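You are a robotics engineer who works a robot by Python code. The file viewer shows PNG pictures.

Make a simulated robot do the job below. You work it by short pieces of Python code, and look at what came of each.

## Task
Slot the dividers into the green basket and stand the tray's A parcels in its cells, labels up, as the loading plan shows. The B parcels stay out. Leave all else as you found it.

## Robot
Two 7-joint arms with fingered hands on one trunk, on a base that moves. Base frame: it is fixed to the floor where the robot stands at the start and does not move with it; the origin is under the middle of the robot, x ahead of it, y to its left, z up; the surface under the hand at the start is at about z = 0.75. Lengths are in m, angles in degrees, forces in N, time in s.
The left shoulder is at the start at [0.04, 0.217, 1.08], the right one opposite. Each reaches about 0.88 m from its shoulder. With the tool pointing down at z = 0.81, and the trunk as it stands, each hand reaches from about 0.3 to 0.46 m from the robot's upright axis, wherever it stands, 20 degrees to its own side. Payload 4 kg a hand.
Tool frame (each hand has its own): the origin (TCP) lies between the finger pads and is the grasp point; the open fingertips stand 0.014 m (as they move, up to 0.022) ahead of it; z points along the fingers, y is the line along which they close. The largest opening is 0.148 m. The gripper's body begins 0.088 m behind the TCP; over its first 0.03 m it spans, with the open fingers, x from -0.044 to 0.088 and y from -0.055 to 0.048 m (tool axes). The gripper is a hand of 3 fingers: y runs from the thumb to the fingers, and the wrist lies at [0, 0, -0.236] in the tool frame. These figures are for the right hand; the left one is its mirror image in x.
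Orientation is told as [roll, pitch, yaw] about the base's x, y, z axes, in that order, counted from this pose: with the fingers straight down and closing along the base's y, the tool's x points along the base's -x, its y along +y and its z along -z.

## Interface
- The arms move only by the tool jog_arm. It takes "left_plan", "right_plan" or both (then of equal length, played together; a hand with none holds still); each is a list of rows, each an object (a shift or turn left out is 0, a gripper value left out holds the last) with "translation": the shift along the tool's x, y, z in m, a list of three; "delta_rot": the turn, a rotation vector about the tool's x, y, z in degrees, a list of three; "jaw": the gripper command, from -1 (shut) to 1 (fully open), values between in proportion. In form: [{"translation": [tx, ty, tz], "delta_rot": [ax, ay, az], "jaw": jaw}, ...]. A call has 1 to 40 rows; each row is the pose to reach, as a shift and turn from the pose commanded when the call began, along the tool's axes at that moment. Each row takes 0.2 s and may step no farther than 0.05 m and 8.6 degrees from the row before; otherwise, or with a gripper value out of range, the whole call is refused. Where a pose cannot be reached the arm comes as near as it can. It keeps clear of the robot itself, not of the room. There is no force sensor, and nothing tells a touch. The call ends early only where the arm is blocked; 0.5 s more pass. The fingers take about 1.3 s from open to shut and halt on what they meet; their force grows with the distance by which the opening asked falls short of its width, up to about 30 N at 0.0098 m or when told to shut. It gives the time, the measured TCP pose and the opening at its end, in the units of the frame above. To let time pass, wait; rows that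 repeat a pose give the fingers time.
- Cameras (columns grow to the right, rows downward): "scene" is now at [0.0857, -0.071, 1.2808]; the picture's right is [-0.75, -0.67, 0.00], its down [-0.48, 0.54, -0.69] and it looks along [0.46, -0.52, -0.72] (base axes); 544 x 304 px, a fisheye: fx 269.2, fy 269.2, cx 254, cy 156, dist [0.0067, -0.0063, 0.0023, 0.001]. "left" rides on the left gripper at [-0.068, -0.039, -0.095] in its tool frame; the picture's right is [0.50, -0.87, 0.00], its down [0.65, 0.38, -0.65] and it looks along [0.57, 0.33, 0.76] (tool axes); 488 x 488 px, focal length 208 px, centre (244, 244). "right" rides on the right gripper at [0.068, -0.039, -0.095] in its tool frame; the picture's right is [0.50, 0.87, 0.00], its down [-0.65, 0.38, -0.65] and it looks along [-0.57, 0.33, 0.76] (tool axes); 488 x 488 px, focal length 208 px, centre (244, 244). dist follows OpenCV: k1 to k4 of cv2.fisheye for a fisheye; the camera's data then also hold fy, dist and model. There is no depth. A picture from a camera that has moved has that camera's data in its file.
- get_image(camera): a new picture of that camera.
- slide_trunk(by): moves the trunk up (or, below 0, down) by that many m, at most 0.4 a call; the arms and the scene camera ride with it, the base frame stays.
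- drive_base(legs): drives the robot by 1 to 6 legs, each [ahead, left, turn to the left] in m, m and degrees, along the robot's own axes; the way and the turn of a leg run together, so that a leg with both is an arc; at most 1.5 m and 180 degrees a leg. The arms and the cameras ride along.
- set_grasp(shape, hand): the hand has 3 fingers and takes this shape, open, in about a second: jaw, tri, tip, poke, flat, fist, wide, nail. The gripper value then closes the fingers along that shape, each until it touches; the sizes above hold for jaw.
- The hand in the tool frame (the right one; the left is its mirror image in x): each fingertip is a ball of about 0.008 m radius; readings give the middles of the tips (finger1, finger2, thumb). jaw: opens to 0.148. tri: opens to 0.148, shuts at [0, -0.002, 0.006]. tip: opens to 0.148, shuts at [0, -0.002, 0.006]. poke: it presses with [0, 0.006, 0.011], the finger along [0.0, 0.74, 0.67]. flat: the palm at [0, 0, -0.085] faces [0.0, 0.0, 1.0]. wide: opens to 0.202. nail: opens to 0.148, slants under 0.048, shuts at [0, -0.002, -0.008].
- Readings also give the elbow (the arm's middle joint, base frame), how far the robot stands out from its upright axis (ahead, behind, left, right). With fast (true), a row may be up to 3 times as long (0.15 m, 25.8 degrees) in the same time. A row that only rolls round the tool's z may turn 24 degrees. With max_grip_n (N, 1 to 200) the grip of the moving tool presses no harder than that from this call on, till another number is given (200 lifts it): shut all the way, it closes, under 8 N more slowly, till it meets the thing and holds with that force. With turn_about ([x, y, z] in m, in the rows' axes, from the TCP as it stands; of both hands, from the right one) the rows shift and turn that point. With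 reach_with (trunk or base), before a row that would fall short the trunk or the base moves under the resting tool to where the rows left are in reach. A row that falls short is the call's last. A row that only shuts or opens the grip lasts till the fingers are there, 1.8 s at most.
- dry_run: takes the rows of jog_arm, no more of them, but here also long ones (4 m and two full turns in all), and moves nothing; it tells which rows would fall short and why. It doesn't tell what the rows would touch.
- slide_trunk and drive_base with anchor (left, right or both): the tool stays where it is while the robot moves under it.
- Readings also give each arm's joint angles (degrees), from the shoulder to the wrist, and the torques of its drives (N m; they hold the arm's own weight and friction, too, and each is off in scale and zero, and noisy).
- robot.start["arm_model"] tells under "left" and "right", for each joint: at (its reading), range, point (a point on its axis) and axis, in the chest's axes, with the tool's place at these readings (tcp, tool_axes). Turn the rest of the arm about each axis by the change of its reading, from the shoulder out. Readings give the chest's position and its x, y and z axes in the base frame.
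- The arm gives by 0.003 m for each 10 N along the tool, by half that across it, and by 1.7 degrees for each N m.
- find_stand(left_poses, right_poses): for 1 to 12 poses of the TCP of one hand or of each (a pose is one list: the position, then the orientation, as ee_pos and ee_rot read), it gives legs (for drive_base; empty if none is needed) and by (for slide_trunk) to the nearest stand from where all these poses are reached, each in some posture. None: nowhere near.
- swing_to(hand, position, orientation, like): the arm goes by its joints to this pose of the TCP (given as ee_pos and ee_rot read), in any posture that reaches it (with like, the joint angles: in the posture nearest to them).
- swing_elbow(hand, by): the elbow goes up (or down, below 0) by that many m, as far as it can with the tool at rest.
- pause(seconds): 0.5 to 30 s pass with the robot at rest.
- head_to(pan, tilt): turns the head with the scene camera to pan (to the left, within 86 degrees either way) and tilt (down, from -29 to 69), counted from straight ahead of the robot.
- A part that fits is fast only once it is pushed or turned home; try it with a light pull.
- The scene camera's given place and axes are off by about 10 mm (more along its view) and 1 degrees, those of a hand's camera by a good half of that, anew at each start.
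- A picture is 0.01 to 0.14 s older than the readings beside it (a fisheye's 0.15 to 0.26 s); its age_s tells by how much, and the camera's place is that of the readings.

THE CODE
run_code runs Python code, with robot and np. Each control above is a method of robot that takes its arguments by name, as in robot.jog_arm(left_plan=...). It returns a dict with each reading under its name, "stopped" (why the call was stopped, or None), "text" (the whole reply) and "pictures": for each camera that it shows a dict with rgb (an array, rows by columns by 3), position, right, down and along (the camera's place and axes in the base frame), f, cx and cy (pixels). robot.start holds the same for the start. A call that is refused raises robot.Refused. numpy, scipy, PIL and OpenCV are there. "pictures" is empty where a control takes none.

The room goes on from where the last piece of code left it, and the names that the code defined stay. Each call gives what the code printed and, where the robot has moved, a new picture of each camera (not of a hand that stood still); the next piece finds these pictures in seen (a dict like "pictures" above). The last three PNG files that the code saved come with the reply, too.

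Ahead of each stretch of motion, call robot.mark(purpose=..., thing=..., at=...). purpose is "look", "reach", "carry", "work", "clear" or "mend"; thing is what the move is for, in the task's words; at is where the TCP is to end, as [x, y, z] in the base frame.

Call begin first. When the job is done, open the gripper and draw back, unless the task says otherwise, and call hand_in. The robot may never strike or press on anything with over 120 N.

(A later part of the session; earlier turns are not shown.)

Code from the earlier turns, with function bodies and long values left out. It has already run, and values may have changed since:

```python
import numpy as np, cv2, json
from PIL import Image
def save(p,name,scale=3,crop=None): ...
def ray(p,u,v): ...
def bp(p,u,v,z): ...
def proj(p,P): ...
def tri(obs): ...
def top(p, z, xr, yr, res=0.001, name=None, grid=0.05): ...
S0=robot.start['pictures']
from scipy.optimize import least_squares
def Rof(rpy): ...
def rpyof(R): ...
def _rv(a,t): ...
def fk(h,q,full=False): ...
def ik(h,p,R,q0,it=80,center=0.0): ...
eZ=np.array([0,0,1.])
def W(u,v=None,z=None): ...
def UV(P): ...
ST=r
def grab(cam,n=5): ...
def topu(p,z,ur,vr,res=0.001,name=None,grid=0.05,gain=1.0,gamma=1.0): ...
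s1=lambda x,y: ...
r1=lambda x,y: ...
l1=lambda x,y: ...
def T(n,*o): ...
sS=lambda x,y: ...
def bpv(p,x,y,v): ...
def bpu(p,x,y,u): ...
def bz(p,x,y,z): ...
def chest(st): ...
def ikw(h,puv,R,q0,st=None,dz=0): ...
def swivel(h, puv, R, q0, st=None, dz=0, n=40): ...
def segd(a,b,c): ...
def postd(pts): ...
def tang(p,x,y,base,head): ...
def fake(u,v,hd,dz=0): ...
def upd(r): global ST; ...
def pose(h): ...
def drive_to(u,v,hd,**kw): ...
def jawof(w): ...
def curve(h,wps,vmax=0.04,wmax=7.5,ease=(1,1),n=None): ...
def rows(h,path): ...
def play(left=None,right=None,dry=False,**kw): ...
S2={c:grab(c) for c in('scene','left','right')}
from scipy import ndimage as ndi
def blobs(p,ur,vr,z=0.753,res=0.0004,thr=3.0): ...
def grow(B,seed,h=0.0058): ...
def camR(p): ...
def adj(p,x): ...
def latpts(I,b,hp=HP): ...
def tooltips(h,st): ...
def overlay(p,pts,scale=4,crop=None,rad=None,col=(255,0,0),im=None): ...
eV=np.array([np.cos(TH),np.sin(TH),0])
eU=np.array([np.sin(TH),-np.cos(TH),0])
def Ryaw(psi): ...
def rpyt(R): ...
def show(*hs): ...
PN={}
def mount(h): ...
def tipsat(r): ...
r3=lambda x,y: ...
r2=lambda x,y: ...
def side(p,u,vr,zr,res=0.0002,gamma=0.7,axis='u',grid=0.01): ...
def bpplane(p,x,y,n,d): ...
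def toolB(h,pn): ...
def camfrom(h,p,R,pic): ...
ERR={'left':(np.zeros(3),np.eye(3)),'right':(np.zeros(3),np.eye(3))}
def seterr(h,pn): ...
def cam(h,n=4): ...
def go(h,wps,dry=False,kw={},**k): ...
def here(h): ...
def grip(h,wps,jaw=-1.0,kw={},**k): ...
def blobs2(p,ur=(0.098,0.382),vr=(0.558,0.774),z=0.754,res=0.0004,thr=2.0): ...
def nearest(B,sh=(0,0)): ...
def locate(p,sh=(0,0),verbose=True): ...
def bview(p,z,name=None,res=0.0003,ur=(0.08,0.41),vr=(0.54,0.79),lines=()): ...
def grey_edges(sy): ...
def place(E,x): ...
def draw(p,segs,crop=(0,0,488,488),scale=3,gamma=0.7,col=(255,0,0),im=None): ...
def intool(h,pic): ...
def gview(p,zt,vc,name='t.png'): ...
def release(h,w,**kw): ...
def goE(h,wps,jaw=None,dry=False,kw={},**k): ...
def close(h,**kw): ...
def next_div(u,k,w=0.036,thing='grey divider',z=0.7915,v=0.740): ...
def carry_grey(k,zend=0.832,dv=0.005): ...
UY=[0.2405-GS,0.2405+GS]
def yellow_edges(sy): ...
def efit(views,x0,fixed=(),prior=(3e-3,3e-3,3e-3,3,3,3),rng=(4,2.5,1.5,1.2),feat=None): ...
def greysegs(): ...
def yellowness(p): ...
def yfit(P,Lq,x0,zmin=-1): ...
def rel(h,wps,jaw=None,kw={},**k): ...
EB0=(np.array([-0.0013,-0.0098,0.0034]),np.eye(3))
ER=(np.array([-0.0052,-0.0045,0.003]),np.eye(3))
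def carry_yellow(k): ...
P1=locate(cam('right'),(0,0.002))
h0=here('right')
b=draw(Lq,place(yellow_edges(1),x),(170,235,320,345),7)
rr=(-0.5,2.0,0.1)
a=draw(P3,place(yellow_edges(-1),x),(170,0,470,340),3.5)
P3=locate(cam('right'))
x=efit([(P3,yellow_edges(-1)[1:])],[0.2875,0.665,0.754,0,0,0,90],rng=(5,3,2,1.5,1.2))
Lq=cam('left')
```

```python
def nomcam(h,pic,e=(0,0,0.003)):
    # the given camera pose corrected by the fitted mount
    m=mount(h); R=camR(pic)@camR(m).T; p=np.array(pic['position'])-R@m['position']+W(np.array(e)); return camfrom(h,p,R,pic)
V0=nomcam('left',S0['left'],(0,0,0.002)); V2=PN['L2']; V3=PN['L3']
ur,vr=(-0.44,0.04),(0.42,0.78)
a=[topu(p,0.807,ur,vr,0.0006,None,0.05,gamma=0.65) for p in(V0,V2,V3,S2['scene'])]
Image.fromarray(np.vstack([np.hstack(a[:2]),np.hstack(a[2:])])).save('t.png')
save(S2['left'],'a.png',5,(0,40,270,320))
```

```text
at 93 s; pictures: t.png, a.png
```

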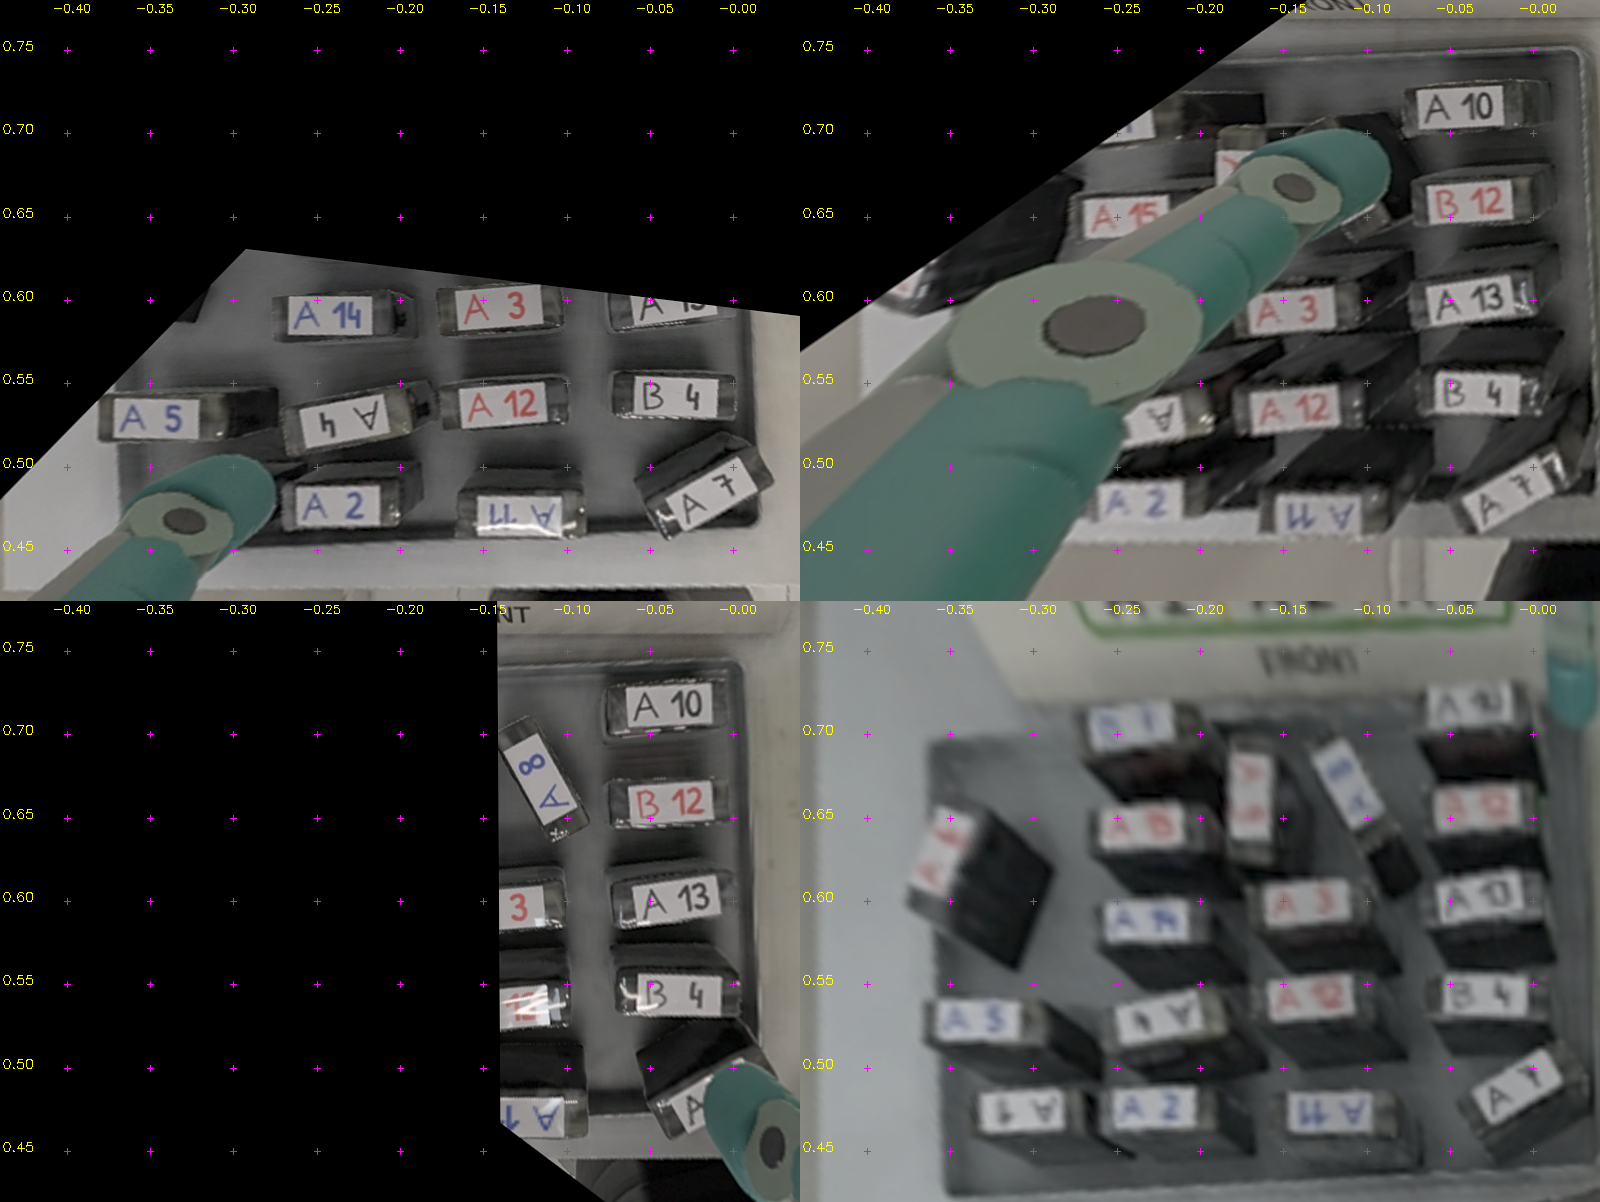

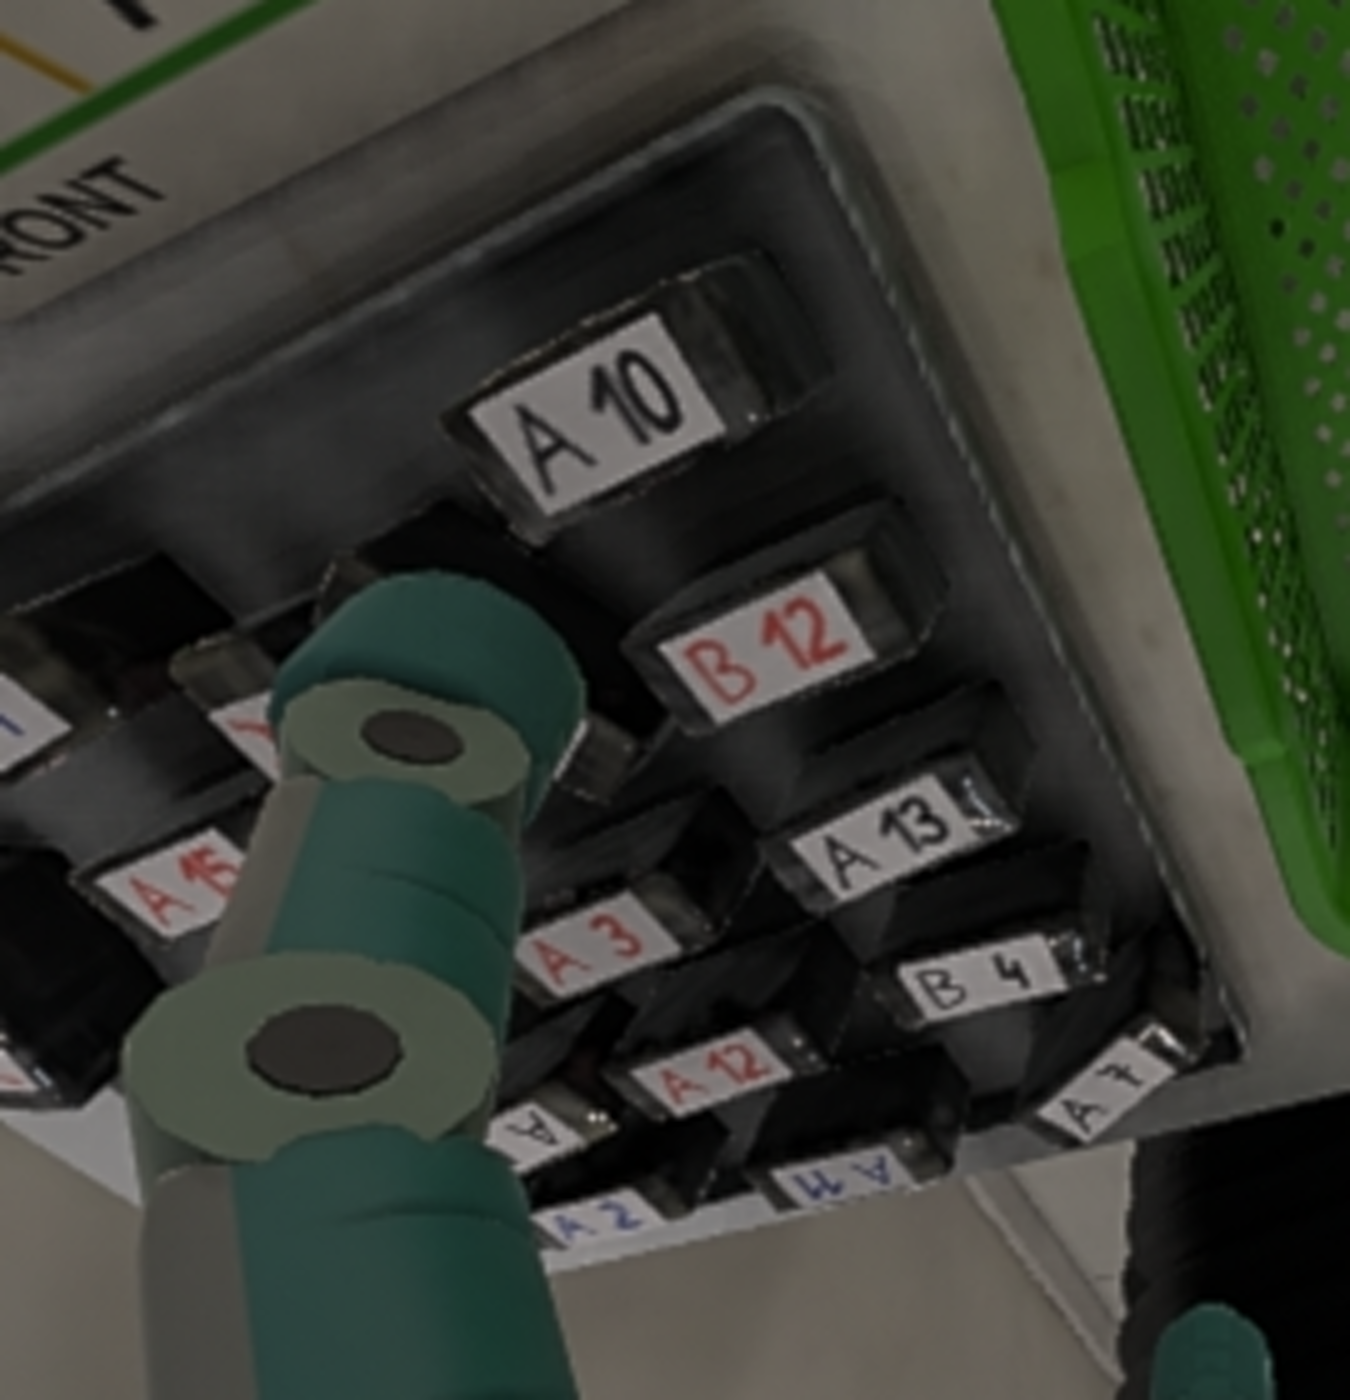

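```python
def label(p,c,ang,z=0.807,half=(0.045,0.025),res=0.00025,dbg=False):
    """corners (pixels) of the white label near c=(u,v), found in the rectified view"""
    ca,sa=np.cos(np.radians(ang)),np.sin(np.radians(ang))
    a=np.arange(-half[0],half[0],res)+res/2; b=np.arange(-half[1],half[1],res)+res/2; Bq,A=np.meshgrid(b,a,indexing='ij')
    toW=lambda A,B:(c[0]+ca*A-sa*B)[...,None]*eU+(c[1]+sa*A+ca*B)[...,None]*eV+z*eZ
    uv=proj(p,toW(A,Bq)).astype(np.float32)-0.5
    im=cv2.remap(p['rgb'],uv[...,0],uv[...,1],cv2.INTER_CUBIC).astype(np.float32); g=im.min(2)*0.5+im[...,0]*0.5
    core=g[int((half[1]-0.008)/res):int((half[1]+0.008)/res),int((half[0]-0.018)/res):int((half[0]+0.018)/res)]
    wv=np.percentile(core,65); m=g>0.68*wv
    m=ndi.binary_opening(m,np.ones((4,4))); lab,n=ndi.label(m)
    cl=lab[int((half[1]-0.008)/res):int((half[1]+0.008)/res),int((half[0]-0.018)/res):int((half[0]+0.018)/res)]
    cnt=np.bincount(cl.ravel(),minlength=n+1); cnt[0]=0; m=np.isin(lab,np.nonzero(cnt>0.06*cnt.max())[0])
    m=ndi.binary_fill_holes(ndi.binary_closing(m,np.ones((19,19)))); m=ndi.binary_opening(m,np.ones((25,25)))
    if m.sum()<500: return None
    (cx,cy),(w,h),t=cv2.minAreaRect(np.argwhere(m)[:,::-1].astype(np.float32))
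    if w<h: w,h,t=h,w,t-90
    t=(t+90)%180-90
    ctr=toW(np.array(a[0]+cx*res),np.array(b[0]+cy*res))
    return dict(px=proj(p,ctr),c=UV(ctr),L=(w+1)*res,Wd=(h+1)*res,ang=ang+t,fill=m.sum()/((w+1)*(h+1)))
PAR={'A1':(-0.321,0.474,0),'A2':(-0.238,0.477,0),'A11':(-0.130,0.472,0),'A7':(-0.012,0.487,31),'A5':(-0.347,0.53,0),'A4':(-0.233,0.53,10),'A12':(-0.139,0.537,5),'B4':(-0.034,0.543,0),
 'A14':(-0.242,0.591,0),'A3':(-0.141,0.596,3),'A13':(-0.035,0.601,6),'A15':(-0.244,0.65,2),'B12':(-0.038,0.659,2),'A10':(-0.041,0.717,1),'A8':(-0.116,0.673,117),'A9':(-0.178,0.665,88),'B1':(-0.251,0.705,3),'A6':(-0.366,0.63,65)}
for k,(u,v,a) in PAR.items():
    s=k+': ';o=[]
    for nm,p,du in(('V0',V0,0),('V2',V2,0),('V3',V3,0),('S',S2['scene'],0.009)):
        px=proj(p,W(u,v,0.807))
        if not(15<px[0]<p['rgb'].shape[1]-15 and 12<px[1]<p['rgb'].shape[0]-12): continue
        d=label(p,(u+du,v),a)
        if d and 0.044<d['L']<0.058 and 0.019<d['Wd']<0.029:
            s+=' %s(%.4f,%.4f L%.1f W%.1f a%.1f)'%(nm,d['c'][0],d['c'][1],d['L']*1e3,d['Wd']*1e3,d['ang'])
            if nm!='S': o.append((p,*d['px']))
    if len(o)>1: s+='  tri '+str(UV(tri(o)[0]).round(4).tolist())
    print(s)
a=topu(V3,0.807,(-0.15,0.02),(0.52,0.75),0.0002,None,0.01,gamma=0.5); b=topu(V0,0.807,(-0.28,-0.09),(0.40,0.63),0.0002,None,0.01,gamma=0.5)
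Image.fromarray(np.hstack([a[:1150],b[:1150]])).save('t.png')
```

```text
A1:  S(-0.3067,0.4739 L48.9 W23.4 a2.3)
A2:  V0(-0.2370,0.4762 L50.1 W23.8 a0.5) S(-0.2276,0.4754 L49.5 W24.0 a0.9)
A11:  S(-0.1217,0.4734 L50.7 W24.0 a0.6)
A7:  V0(-0.0131,0.4832 L51.2 W24.0 a29.8) V2(-0.0147,0.4830 L51.2 W24.5 a30.1) S(-0.0095,0.4886 L50.5 W23.4 a30.5)  tri [-0.0139, 0.484, 0.8085]
A5:  V0(-0.3461,0.5286 L51.0 W23.9 a-0.8) S(-0.3331,0.5284 L49.8 W24.2 a0.0)
A4:  V0(-0.2331,0.5272 L51.3 W24.0 a10.0) S(-0.2245,0.5294 L50.2 W24.0 a10.0)
A12:  V0(-0.1381,0.5368 L51.3 W24.0 a5.0) V2(-0.1430,0.5340 L52.6 W24.6 a5.4) S(-0.1336,0.5418 L50.4 W24.1 a4.5)  tri [-0.1375, 0.5378, 0.8127]
B4:  V0(-0.0344,0.5412 L50.0 W24.5 a-2.1) V2(-0.0334,0.5438 L50.7 W24.1 a-0.9) V3(-0.0328,0.5434 L51.0 W24.7 a0.0) S(-0.0286,0.5431 L49.2 W23.7 a0.0)  tri [-0.0335, 0.5421, 0.8054]
A14:  V0(-0.2417,0.5906 L50.0 W23.2 a0.0) S(-0.2317,0.5881 L50.0 W24.2 a0.0)
A3:  V0(-0.1405,0.5955 L51.3 W24.0 a4.6) V2(-0.1449,0.5932 L52.0 W24.7 a4.7) S(-0.1358,0.5989 L50.7 W24.0 a6.1)  tri [-0.14, 0.5953, 0.8119]
A13:  V2(-0.0375,0.5995 L51.6 W24.3 a8.1) V3(-0.0340,0.6001 L51.2 W24.4 a8.2) S(-0.0318,0.6019 L50.8 W24.9 a8.0)  tri [-0.0352, 0.6014, 0.8113]
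A15:  V2(-0.2442,0.6496 L50.8 W23.5 a2.9) S(-0.2349,0.6447 L49.8 W25.5 a2.0)
B12:  V2(-0.0378,0.6585 L50.6 W23.5 a3.5) V3(-0.0375,0.6580 L50.2 W25.3 a4.1) S(-0.0334,0.6555 L50.7 W24.3 a4.0)  tri [-0.0376, 0.6583, 0.8073]
A10:  V2(-0.0437,0.7154 L51.4 W24.0 a2.9) V3(-0.0383,0.7174 L51.5 W24.1 a2.6)  tri [-0.0399, 0.7158, 0.8139]
A8:  V3(-0.1156,0.6731 L50.6 W23.5 a118.9) S(-0.1111,0.6703 L50.1 W24.2 a119.3)
A9:  S(-0.1697,0.6627 L50.8 W23.5 a88.5)
B1: 
A6:
at 93 s; pictures: t.png
```

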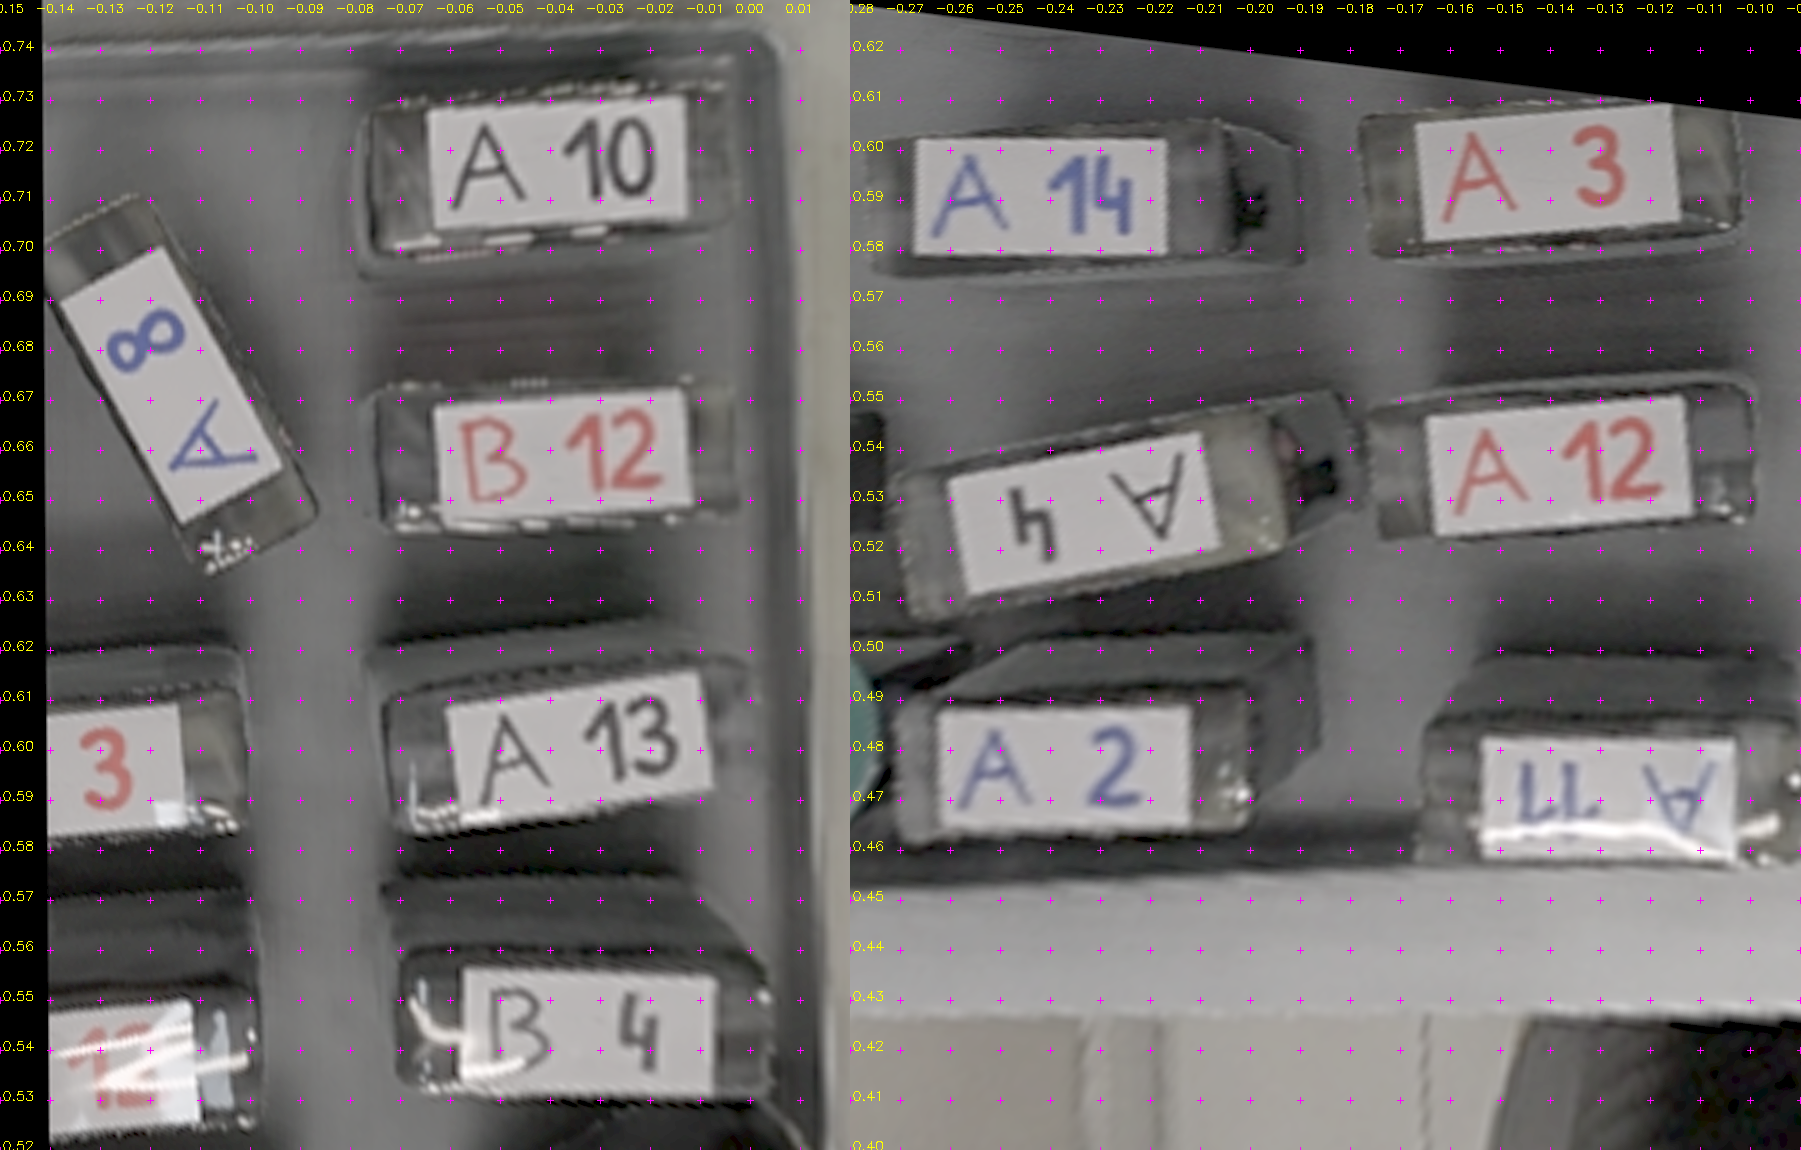

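```python
st=fake(0.245,0.14,-5.45)
for puv,psi in(([0.334,0.709,0.82],90),([0.334,0.709,0.92],90),([0.334,0.709,0.82],-90),([-0.366,0.63,0.81],150),([-0.013,0.484,0.81],120),([-0.013,0.484,0.88],120),([-0.13,0.47,0.81],90),([-0.13,0.47,0.81],-90),([-0.24,0.65,0.81],90),([-0.04,0.715,0.81],-90),([-0.178,0.665,0.81],0),([0.147,0.58,0.82],-90)):
    q,e,pts=ikw('left',np.array(puv),Ryaw(psi),ST['left_joint angles'],st); print(puv,psi,q.round(),round(e,4),pts[3])
h0=here('right')
robot.mark(purpose='clear',thing='yellow divider',at=W(0.335,0.50,0.95).tolist())
go('right',[([h0[0],h0[1],0.84],0,jawof(0.02)),([0.295,0.64,0.90],2,None),([0.335,0.50,0.95],12,jawof(0.04))],vmax=0.04)
```

```text
[0.334, 0.709, 0.82] 90 [  90.   -1.  -96.   58. -119.  103.   32.] 0.0001 [0.099 0.56  1.078]
[0.334, 0.709, 0.92] 90 [ 100.   -2.  -96.   56. -114.  111.   26.] 0.0001 [0.102 0.553 1.143]
[0.334, 0.709, 0.82] -90 [  87.  -21.  -90.    4. -125.  113.  170.] 0.0506 [0.217 0.515 1.065]
[-0.366, 0.63, 0.81] 150 [  92.   74. -101.   61. -116.   99.   22.] 0.0 [-0.299  0.361  1.079]
[-0.013, 0.484, 0.81] 120 [  86.   67.  -93.  140. -130.  105.   75.] 0.0 [-0.278  0.397  1.064]
[-0.013, 0.484, 0.88] 120 [  96.   67.  -88.  140. -120.  114.   70.] 0.0 [-0.278  0.397  1.097]
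[-0.13, 0.47, 0.81] 90 [  94.   88. -102.  134. -127.  102.   20.] 0.0 [-0.328  0.275  1.076]
[-0.13, 0.47, 0.81] -90 [   6.   68.    3.  134. -158.  145.  170.] 0.0 [-0.304  0.274  0.949]
[-0.24, 0.65, 0.81] 90 [  96.   70. -105.   83. -116.   97.  -13.] 0.0 [-0.29   0.378  1.087]
[-0.04, 0.715, 0.81] -90 [  67.   45.  -57.   84. -156.  131.  170.] 0.0 [-0.184  0.483  0.987]
[-0.178, 0.665, 0.81] 0 [ 102.   64. -114.   87. -112.   92.  -91.] 0.0 [-0.27   0.408  1.105]
[0.147, 0.58, 0.82] -90 [  66.   32.  -55.   99. -162.  155.  170.] 0.0983 [-0.113  0.518  0.966]
right uvz [0.3384, 0.5099, 0.9475] rpy_t [ 0.3 -0.2 11.8] w 0.04 elb [0.594 0.446 1.088] q [  88.   71.  -61.  139. -122.  138.  109.] t 94.7
at 95 s; pictures: scene, right
```

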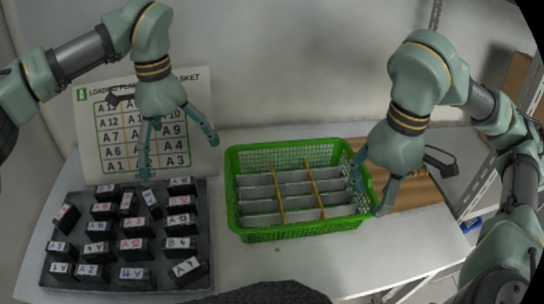

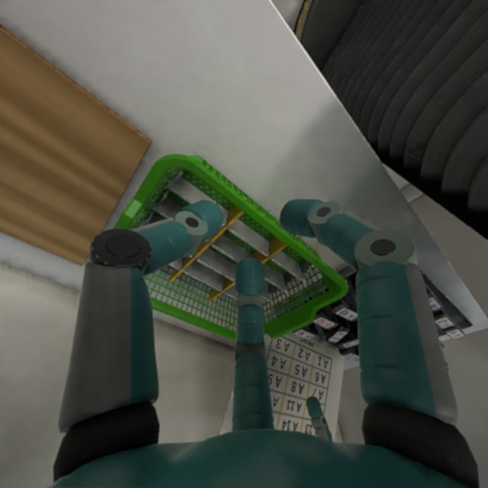

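```python
robot.mark(purpose='reach',thing='parcel A13',at=np.array(ST['left_ee_pos']).tolist())
drive_to(0.25,0.14,-2.45,anchor='left'); show()
upd(robot.head_to(pan=22,tilt=45))
S4={c:grab(c) for c in('scene','left','right')}
save(S4['scene'],'a.png',3); save(S4['left'],'b.png',2.5)
```

```text
base [0.252 0.14  0.   ] -2.6000000000000014
left uvz [-0.015, 0.6644, 0.9713] rpy_t [  0.1   0.2 120.4] w 0.1479 elb [-0.198  0.45   1.172] q [ 110.   47.  -98.   92. -116.  118.   38.] t 98.6
right uvz [0.5793, 0.432, 0.9485] rpy_t [ 0.3 -0.1 -2.3] w 0.04 elb [0.812 0.306 1.088] q [  88.   71.  -61.  138. -122.  138.  108.] t 98.6
at 100 s; pictures: scene, right, a.png, b.png
```

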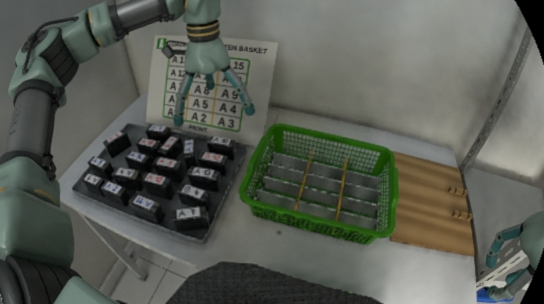

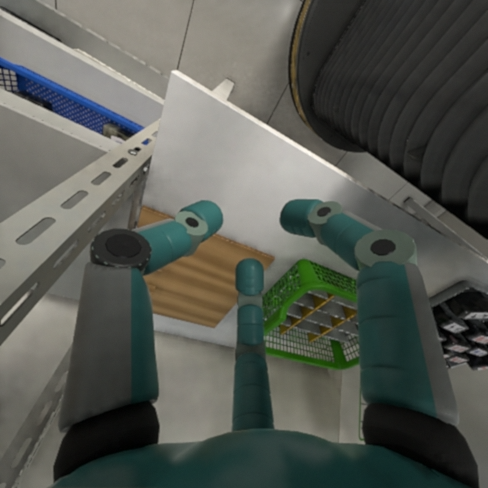

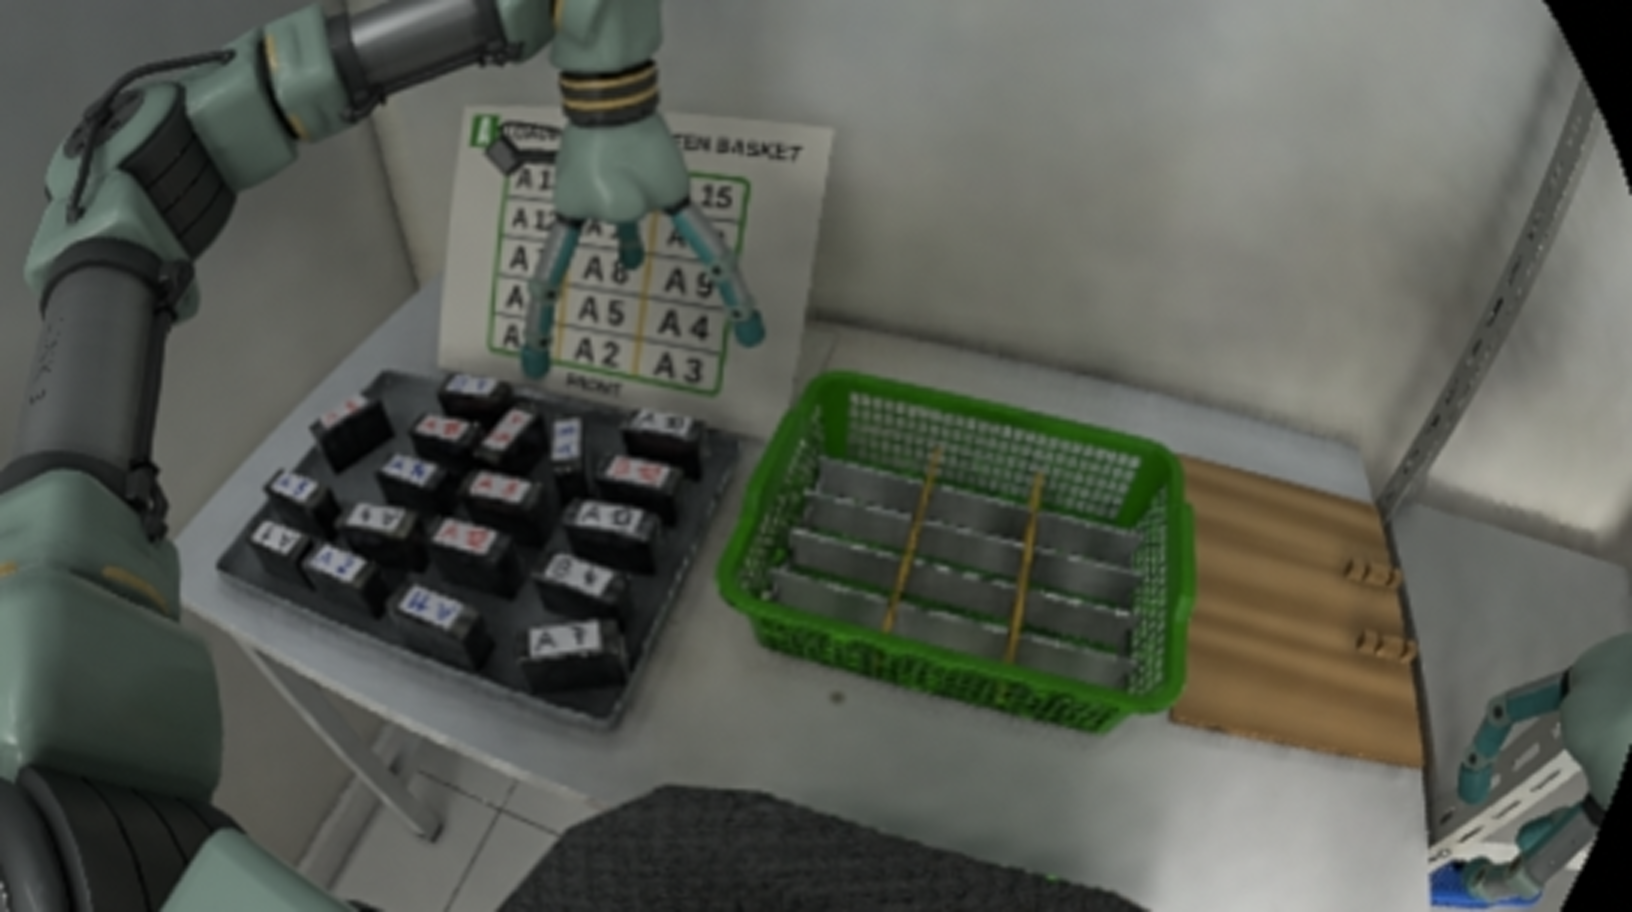

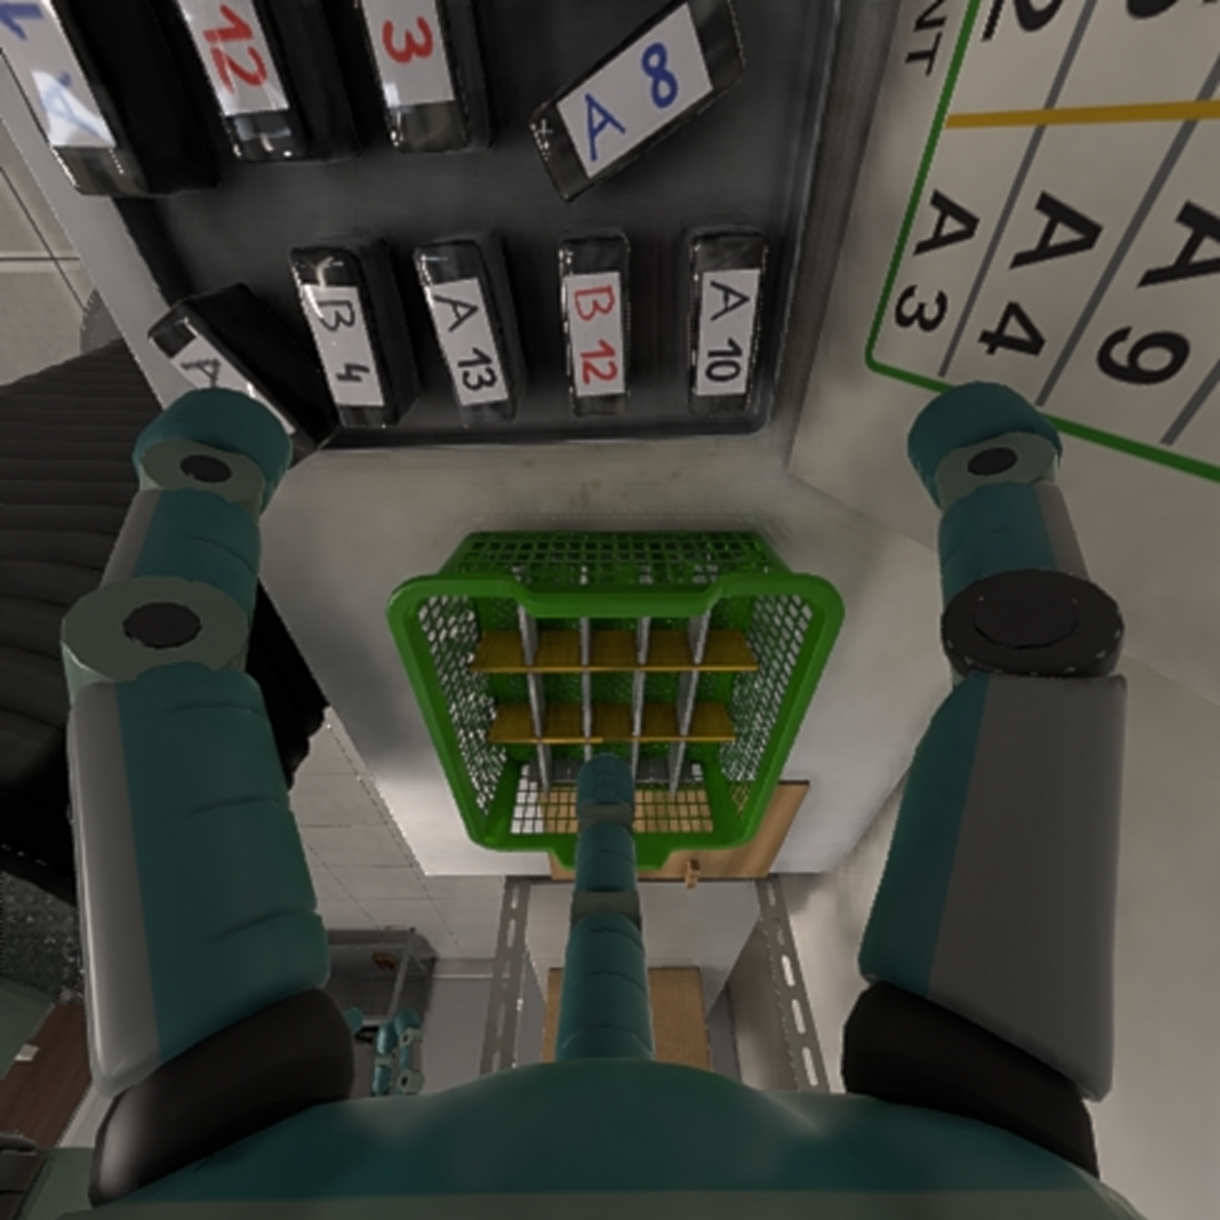

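```python
LL,LW=0.050,0.0235
def lab_edges(L=None,Wd=None):
    a,b=(L or LL)/2,(Wd or LW)/2
    return np.array([([-a+0.002,b,0],[a-0.002,b,0]),([a-0.002,-b,0],[-a+0.002,-b,0]),([a,b-0.002,0],[a,-b+0.002,0]),([-a,-b+0.002,0],[-a,b-0.002,0])])
def lab_points(p,x,rg):
    """edge points of the label (bright inside, dark outside); x=u,v,z,ru,rv,rz,yaw"""
    im=p['rgb'].astype(np.float32); F=cv2.GaussianBlur(im.mean(2),(0,0),0.5); out=[]
    cc=proj(p,place(np.zeros((1,3)),x))[0]
    ins=proj(p,place(np.array([[a,b,0] for a in np.linspace(-0.02,0.02,15) for b in np.linspace(-0.008,0.008,7)]),x))[None].astype(np.float32)-0.5
    wv=np.percentile(cv2.remap(F,ins[...,0],ins[...,1],cv2.INTER_LINEAR),65)
    for k,e in enumerate(lab_edges()):
        n=24 if k<2 else 14; t=(np.arange(n)+0.5)/n; Pm=e[0]+t[:,None]*(e[1]-e[0])
        a=proj(p,place(Pm,x)); d=a[-1]-a[0]; d/=np.linalg.norm(d); nn=np.array([-d[1],d[0]])
        if nn@(a.mean(0)-cc)<0: nn=-nn
        s=np.arange(-rg-2,rg+2.01,0.25); Q=(a[:,None]+s[None,:,None]*nn-0.5).astype(np.float32)
        pr=cv2.remap(F,Q[...,0],Q[...,1],cv2.INTER_CUBIC); prc=np.minimum(pr,wv*1.05); g=(prc[:,6:-10]-prc[:,10:-6]); sm=s[8:-8]
        for i in range(n):
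            j=g[i].argmax()
            if 0<j<len(sm)-1 and g[i,j]>0.13*wv and 0.8*wv<pr[i,j]<1.3*wv and pr[i,j+16]<0.7*wv and (a[i]>3).all() and a[i][0]<F.shape[1]-3 and a[i][1]<F.shape[0]-3:
                dj=0.5*(g[i,j-1]-g[i,j+1])/(g[i,j-1]-2*g[i,j]+g[i,j+1]-1e-9)
                out.append((k,Pm[i],a[i]+(sm[j]+0.25*dj)*nn,nn))
    return out
def lab_fit(p,x0,pz=0.004,pt=0.5,rng=(5,3,2,1.5),verbose=True):
    x0=np.array(x0,float); x=x0.copy()
    for rg in rng:
        M=lab_points(p,x,rg); Pm=np.array([m[1] for m in M]); q=np.array([m[2] for m in M]); nn=np.array([m[3] for m in M])
        f=lambda y:np.r_[((proj(p,place(Pm,np.r_[y,x0[6]]))-q)*nn).sum(1),(y-x0[:6])/np.array([0.02,0.02,pz,pt,pt,20])*0.5]
        s=least_squares(f,x[:6],loss='cauchy',f_scale=0.4,x_scale=[1e-3]*3+[1]*3); x=np.r_[s.x,x0[6]]
    if verbose: print('  label',x[:3].round(4).tolist(),'tilt',x[3:5].round(1),'yaw',round(x[5]+x[6],1),'n',np.bincount([m[0] for m in M],minlength=4),'med',np.median(np.abs(s.fun)).round(2))
    return x
V4=nomcam('left',S4['left'])
for k in('A10','B12','A13','B4','A8','A3','A12','A14','A15','A4','A5','A2','A7'):
    u,v,a=PAR[k]; print(k)
    for nm,p in(('V0',V0),('V2',V2),('V3',V3),('V4',V4)):
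        px=proj(p,W(u,v,0.807))
        if not(15<px[0]<473 and 25<px[1]<470): continue
        d=label(p,(u,v),a)
        if d and 0.044<d['L']<0.058 and 0.019<d['Wd']<0.029:
            print('  ',nm,end=''); lab_fit(p,[d['c'][0],d['c'][1],0.807,0,0,0,d['ang']],pz=0.02,rng=(2.5,1.5,1.5))
```

```text
A10
   V2  label [-0.0418, 0.7155, 0.8102] tilt [0.  0.5] yaw 3.0 n [24 24 14 13] med 0.07
   V3  label [-0.0393, 0.7165, 0.811] tilt [-0.1 -0.1] yaw 2.6 n [24 23 14 14] med 0.11
   V4  label [-0.0353, 0.7175, 0.8107] tilt [-0.1 -0.1] yaw 3.0 n [24 21 14 14] med 0.13
B12
   V2  label [-0.039, 0.658, 0.8048] tilt [0.1 1.1] yaw 3.8 n [24 24 14 14] med 0.08
   V3  label [-0.0371, 0.6587, 0.8055] tilt [ 0.  -0.1] yaw 4.0 n [24 19 14 14] med 0.11
   V4  label [-0.033, 0.6598, 0.8046] tilt [ 0.  -0.1] yaw 3.9 n [24 15 14 14] med 0.1
A13
   V2  label [-0.0351, 0.6017, 0.8117] tilt [ 0. -0.] yaw 8.2 n [24 24 12 13] med 0.06
   V3  label [-0.0348, 0.6012, 0.8105] tilt [-0.   0.1] yaw 8.4 n [24 21 14 12] med 0.09
   V4  label [-0.0307, 0.6023, 0.8099] tilt [-0.   0.1] yaw 8.4 n [24 21 14 12] med 0.09
B4
   V0  label [-0.0341, 0.5415, 0.8057] tilt [-0. -0.] yaw -2.4 n [24 21 14 14] med 0.13
   V2  label [-0.0318, 0.5461, 0.8102] tilt [-0.1 -0.1] yaw -1.8 n [23 21 13 14] med 0.06
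   V3  label [-0.0321, 0.5429, 0.806] tilt [-4.2  0.2] yaw -1.5 n [24 24 14  7] med 0.08
   V4  label [-0.0284, 0.5447, 0.807] tilt [-3.7  0.1] yaw -1.7 n [24 24 14  9] med 0.08
A8
   V3  label [-0.1155, 0.673, 0.8081] tilt [ 0.1 -0. ] yaw 118.9 n [24 24 14 14] med 0.13
   V4  label [-0.1114, 0.6741, 0.8067] tilt [ 0.1 -0. ] yaw 118.9 n [24 24 14 14] med 0.14
A3
   V0  label [-0.1398, 0.5952, 0.8096] tilt [-0.2  3.7] yaw 5.0 n [21 24 14 14] med 0.11
   V2  label [-0.1361, 0.5979, 0.8165] tilt [-0.1 -0.2] yaw 5.2 n [22 24 14 13] med 0.09
A12
   V0  label [-0.1372, 0.5374, 0.8126] tilt [0.1 0.2] yaw 4.8 n [24 24 14 14] med 0.11
   V2  label [-0.1324, 0.5423, 0.8182] tilt [0.  0.2] yaw 5.5 n [24 23 14 14] med 0.06
A14
   V0  label [-0.2447, 0.5911, 0.8015] tilt [-0.1  2.1] yaw 0.1 n [24 24 14 14] med 0.07
A15
   V2  label [-0.2448, 0.6495, 0.8064] tilt [-0.1  0.4] yaw 2.4 n [23 12  6 14] med 0.08
A4
   V0  label [-0.2317, 0.5277, 0.8099] tilt [-0.   1.1] yaw 10.6 n [24 24 14 14] med 0.06
A5
   V0  label [-0.3463, 0.5286, 0.8067] tilt [0.  0.9] yaw -1.0 n [24 24 14 14] med 0.07
A2
   V0  label [-0.2372, 0.4761, 0.8067] tilt [-0.1 -0.2] yaw 0.6 n [24 24 14 14] med 0.09
A7
   V0  label [-0.0142, 0.4844, 0.8106] tilt [ 0.  -0.1] yaw 30.0 n [24 24 14 12] med 0.09
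   V2  label [-0.0124, 0.4885, 0.8127] tilt [-0.  0.] yaw 30.1 n [21 23 12 11] med 0.06
at 100 s; pictures: none, as the robot has not moved
```

```python
PT={'A10':(-0.040,0.716,0.812,2.8),'B12':(-0.0375,0.6585,0.806,4),'A13':(-0.035,0.6014,0.811,8.3),'B4':(-0.033,0.543,0.8055,-1.8),'A8':(-0.1155,0.673,0.808,119),
'A3':(-0.140,0.5955,0.811,5),'A12':(-0.1375,0.5378,0.8125,5),'A14':(-0.2435,0.591,0.804,0),'A15':(-0.2445,0.6495,0.806,2.4),'A4':(-0.232,0.5277,0.810,10.5),'A5':(-0.346,0.5286,0.807,-1),
'A2':(-0.237,0.476,0.807,0.6),'A7':(-0.014,0.484,0.809,30),'A11':(-0.128,0.4705,0.808,0.6),'A1':(-0.318,0.474,0.807,2),'A9':(-0.177,0.666,0.81,88.5),'A6':(-0.366,0.63,0.81,65),'B1':(-0.251,0.708,0.807,3)}
def spheres(r):
    kn=0.55*(r-0.028); S=[]
    for ang,ch in((-90,[(r,0.006,0.009),(r+0.008,-0.0185,0.0105),(0.053+kn,-0.044,0.012),(0.04,-0.09,0.012)]),(30,None),(150,None)):
        ch=np.array(ch or[(r,0.006,0.009),(r+0.013,-0.014,0.0105),(0.051+kn,-0.043,0.012),(0.04,-0.09,0.012)])
        for a,b in zip(ch[:-1],ch[1:]):
            for t in np.linspace(0,1,9):
                c=a+t*(b-a); S.append([c[0]*np.cos(np.radians(ang)),c[0]*np.sin(np.radians(ang)),c[1],c[2]])
    return np.array(S)
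def rectd(P,v0,v1,z1,rr=0.0):
    dx=np.maximum(np.maximum(v0+rr-P[:,0],P[:,0]-v1+rr),0); dz=np.maximum(P[:,1]-z1+rr,0); return np.hypot(dx,dz)-rr
def walld(P,sg):
    a=np.array([0.6657+sg*0.107,0.755]); b=np.array([0.6657+sg*0.121,0.838]); d=b-a; t=np.clip((P-a)@d/(d@d),0,1); q=a+t[:,None]*d
    dist=np.linalg.norm(P-q,axis=1); out=(sg*(P[:,0]-q[:,0])>0)
    return np.where(out,np.where(P[:,1]>0.838,P[:,1]-0.838,-dist),dist)
GC=0.6652; GVs=[GC+k*0.0429 for k in(-1.5,-0.5,0.5,1.5)]; RV=[GC+k*0.0429 for k in(-2,-1,0,1,2)]
def clear2d(row,sy,th,dv,ztop,t=0.031,H=0.055,depth=0.009,nb=()):
    """sy=+1: fingers on the near side; th: top leans to +v; dv, ztop: label centre"""
    r=(t+0.014)/1.5; S=spheres(r+0.003); c,s=np.cos(np.radians(th)),np.sin(np.radians(th))
    T=lambda y,h:np.c_[RV[row]+dv+c*y+s*h,ztop-s*y+c*h]
    P=T(-sy*(S[:,1]+r/4),-(S[:,2]-0.006)-depth)
    d=np.minimum(walld(P,1),walld(P,-1))
    for g in GVs: d=np.minimum(d,rectd(P,g-0.002,g+0.002,0.7943))
    for k,top,off in nb: d=np.minimum(d,rectd(P,RV[k]+off-0.015,RV[k]+off+0.015,top,0.002))
    hs=np.linspace(-H,0,30); Q=np.vstack([T(np.full(30,sg*t/2),hs) for sg in(-1,1)]); low=Q[Q[:,1]<0.7943]
    lo=GVs[row-1]+0.002 if row>0 else 0; hi=GVs[row]-0.002 if row<4 else 1
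    dp=min((low[:,0]-lo).min(),(hi-low[:,0]).min(),walld(Q,1).min(),walld(Q,-1).min())
    return (d-S[:,3]).min(),dp,Q[:,1].min()-0.7548
def best(row,sy,nb=(),ths=range(-20,21,2),need=(0.0025,0.0025),**k):
    out=[]
    for th in ths:
        for dv in np.arange(-0.02,0.0201,0.001):
            for zt in np.arange(0.81,0.84,0.001):
                f,p,dr=clear2d(row,sy,th,dv,zt,nb=nb,**k)
                if p<need[1]-0.003: break
                if f>=need[0] and p>=need[1] and dr>0: out.append((round(dr,4),th,round(dv,3),round(zt,3),round(f,4),round(p,4))); break
    return sorted(out)[:4]
print('row5 thumb out',best(4,1,ths=range(-24,-5,2)))
print('row5 fingers out',best(4,-1,ths=range(-24,-5,2)))
print('row1 fingers out',best(0,1,ths=range(6,25,2)))
print('row1 thumb out',best(0,-1,ths=range(6,25,2)))
print('row2 one nb',best(1,1,nb=[(0,0.81,-0.002)],ths=range(-4,11,2)))
print('row3 no nb',best(2,1,ths=[0]))
print('row4 two nb',best(3,1,nb=[(2,0.81,0),(4,0.81,0.002)],ths=range(-8,9,2)))
```

```text
row5 thumb out [(np.float64(0.0081), -14, np.float64(-0.007), np.float64(0.82), np.float64(0.0031), np.float64(0.0029)), (np.float64(0.0091), -16, np.float64(-0.008), np.float64(0.821), np.float64(0.0035), np.float64(0.0025)), (np.float64(0.0101), -14, np.float64(-0.008), np.float64(0.822), np.float64(0.0045), np.float64(0.0028)), (np.float64(0.0102), -12, np.float64(-0.007), np.float64(0.822), np.float64(0.0034), np.float64(0.0028))]
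row5 fingers out [(np.float64(0.0071), -14, np.float64(-0.007), np.float64(0.819), np.float64(0.0026), np.float64(0.0027)), (np.float64(0.0072), -12, np.float64(-0.006), np.float64(0.819), np.float64(0.003), np.float64(0.003)), (np.float64(0.0091), -16, np.float64(-0.008), np.float64(0.821), np.float64(0.0038), np.float64(0.0025)), (np.float64(0.0101), -14, np.float64(-0.008), np.float64(0.822), np.float64(0.0056), np.float64(0.0028))]
row1 fingers out [(np.float64(0.0101), 14, np.float64(0.008), np.float64(0.822), np.float64(0.0048), np.float64(0.0028)), (np.float64(0.0102), 12, np.float64(0.006), np.float64(0.822), np.float64(0.0027), np.float64(0.0028)), (np.float64(0.0102), 12, np.float64(0.007), np.float64(0.822), np.float64(0.0036), np.float64(0.0028)), (np.float64(0.0121), 14, np.float64(0.007), np.float64(0.824), np.float64(0.0042), np.float64(0.0026))]
row1 thumb out [(np.float64(0.0101), 14, np.float64(0.008), np.float64(0.822), np.float64(0.0035), np.float64(0.0028)), (np.float64(0.0112), 12, np.float64(0.007), np.float64(0.823), np.float64(0.0026), np.float64(0.0028)), (np.float64(0.0121), 14, np.float64(0.007), np.float64(0.824), np.float64(0.0028), np.float64(0.0026)), (np.float64(0.0151), 16, np.float64(0.008), np.float64(0.827), np.float64(0.0044), np.float64(0.0026))]
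row2 one nb [(np.float64(0.0133), 4, np.float64(0.003), np.float64(0.824), np.float64(0.0025), np.float64(0.0031)), (np.float64(0.0157), 2, np.float64(0.002), np.float64(0.826), np.float64(0.0027), np.float64(0.0031)), (np.float64(0.0167), 2, np.float64(0.001), np.float64(0.827), np.float64(0.0028), np.float64(0.003)), (np.float64(0.0169), 6, np.float64(0.005), np.float64(0.828), np.float64(0.0072), np.float64(0.0026))]
row3 no nb [(np.float64(0.0052), 0, np.float64(-0.001), np.float64(0.815), np.float64(0.0027), np.float64(0.003)), (np.float64(0.0052), 0, np.float64(0.0), np.float64(0.815), np.float64(0.0027), np.float64(0.004)), (np.float64(0.0052), 0, np.float64(0.001), np.float64(0.815), np.float64(0.0027), np.float64(0.003))]
row4 two nb [(np.float64(0.0202), 0, np.float64(-0.001), np.float64(0.83), np.float64(0.0029), np.float64(0.003)), (np.float64(0.0202), 0, np.float64(0.0), np.float64(0.83), np.float64(0.0033), np.float64(0.004)), (np.float64(0.0202), 0, np.float64(0.001), np.float64(0.83), np.float64(0.0031), np.float64(0.003)), (np.float64(0.0207), -2, np.float64(-0.002), np.float64(0.831), np.float64(0.0028), np.float64(0.0033))]
at 100 s; pictures: none, as the robot has not moved
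```

```python
ET=(np.array([-0.004,-0.001,0.0035]),np.eye(3)); EL=(np.array([-0.002,-0.003,0.003]),np.eye(3)); ERR['left']=ET
CU=[0.149,0.2405,0.332]
CELL={'A%d'%n:(rw,c) for rw,ns in enumerate(([1,2,3],[6,5,4],[7,8,9],[12,11,10],[13,14,15])) for c,n in enumerate(ns)}
YOFF=-0.0085; WPRE=0.057
def tcp_for(c,R,off): return np.array(c[:3])-UV(R@np.array(off))
def hover_pose(k,psi,h=0.055):
    u,v,z,a=PT[k]; R=Ryaw(psi); return tcp_for((u,v,z),R,(0,YOFF,h))
def look_parcel(k,psi,name='t.png',others=True):
    p=cam('left'); u,v,z,a=PT[k]
    d=label(p,(u,v),a,z)
    x=lab_fit(p,[d['c'][0],d['c'][1],z,0,0,0,d['ang']],pz=0.003,rng=(3,2,1.5))
    print('  was',PT[k],'tcp',here('left').round(4).tolist())
    res=0.0002; ur=(x[0]-0.075,x[0]+0.075); vr=(x[1]-0.075,x[1]+0.075)
    im=topu(p,x[2],ur,vr,res,None,0.01,gamma=0.5); f=lambda P:(int(round((P[0]-ur[0])/res)),int(round((vr[1]-P[1])/res)))
    ang=x[5]+x[6]; ps=ang+90+180*round((psi-ang-90)/180); R=Ryaw(ps); t=tcp_for(x,R,(0,YOFF,-0.003))
    for s in spheres(WPRE/2+0.008)[[0,3,18+9,30,54,57]]:
        cv2.circle(im,f(t+UV(R@s[:3])),int(s[3]/res),(0,255,255),1)
    cv2.drawMarker(im,f(x),(255,0,0),0,15,1)
    raw=(255*(cv2.resize(p['rgb'],(im.shape[0],im.shape[0]),interpolation=cv2.INTER_CUBIC)/255.)**0.7).astype(np.uint8)
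    Image.fromarray(np.hstack([im,raw])).save(name)
    return x,ps,p
k='A13'; psi=PT[k][3]+90; hp=hover_pose(k,psi)
robot.mark(purpose='reach',thing='parcel '+k,at=W(hp[0],hp[1],PT[k][2]-0.003).tolist())
goE('left',[(hp,psi,jawof(WPRE),ET)],vmax=0.025)
X,PS,PP=look_parcel(k,psi)
```

```text
left uvz [-0.0312, 0.5935, 0.8631] rpy_t [ 0.  -0.1 98.6] w 0.0571 elb [-0.246  0.415  1.113] q [ 100.   58.  -99.  114. -119.  106.   32.] t 102.8
  label [-0.0357, 0.6001, 0.8099] tilt [ 1.7 -0.1] yaw 8.2 n [24 24 14 13] med 0.05
  was (-0.035, 0.6014, 0.811, 8.3) tcp [-0.0352, 0.5925, 0.8666]
at 103 s; pictures: scene, left, t.png
```

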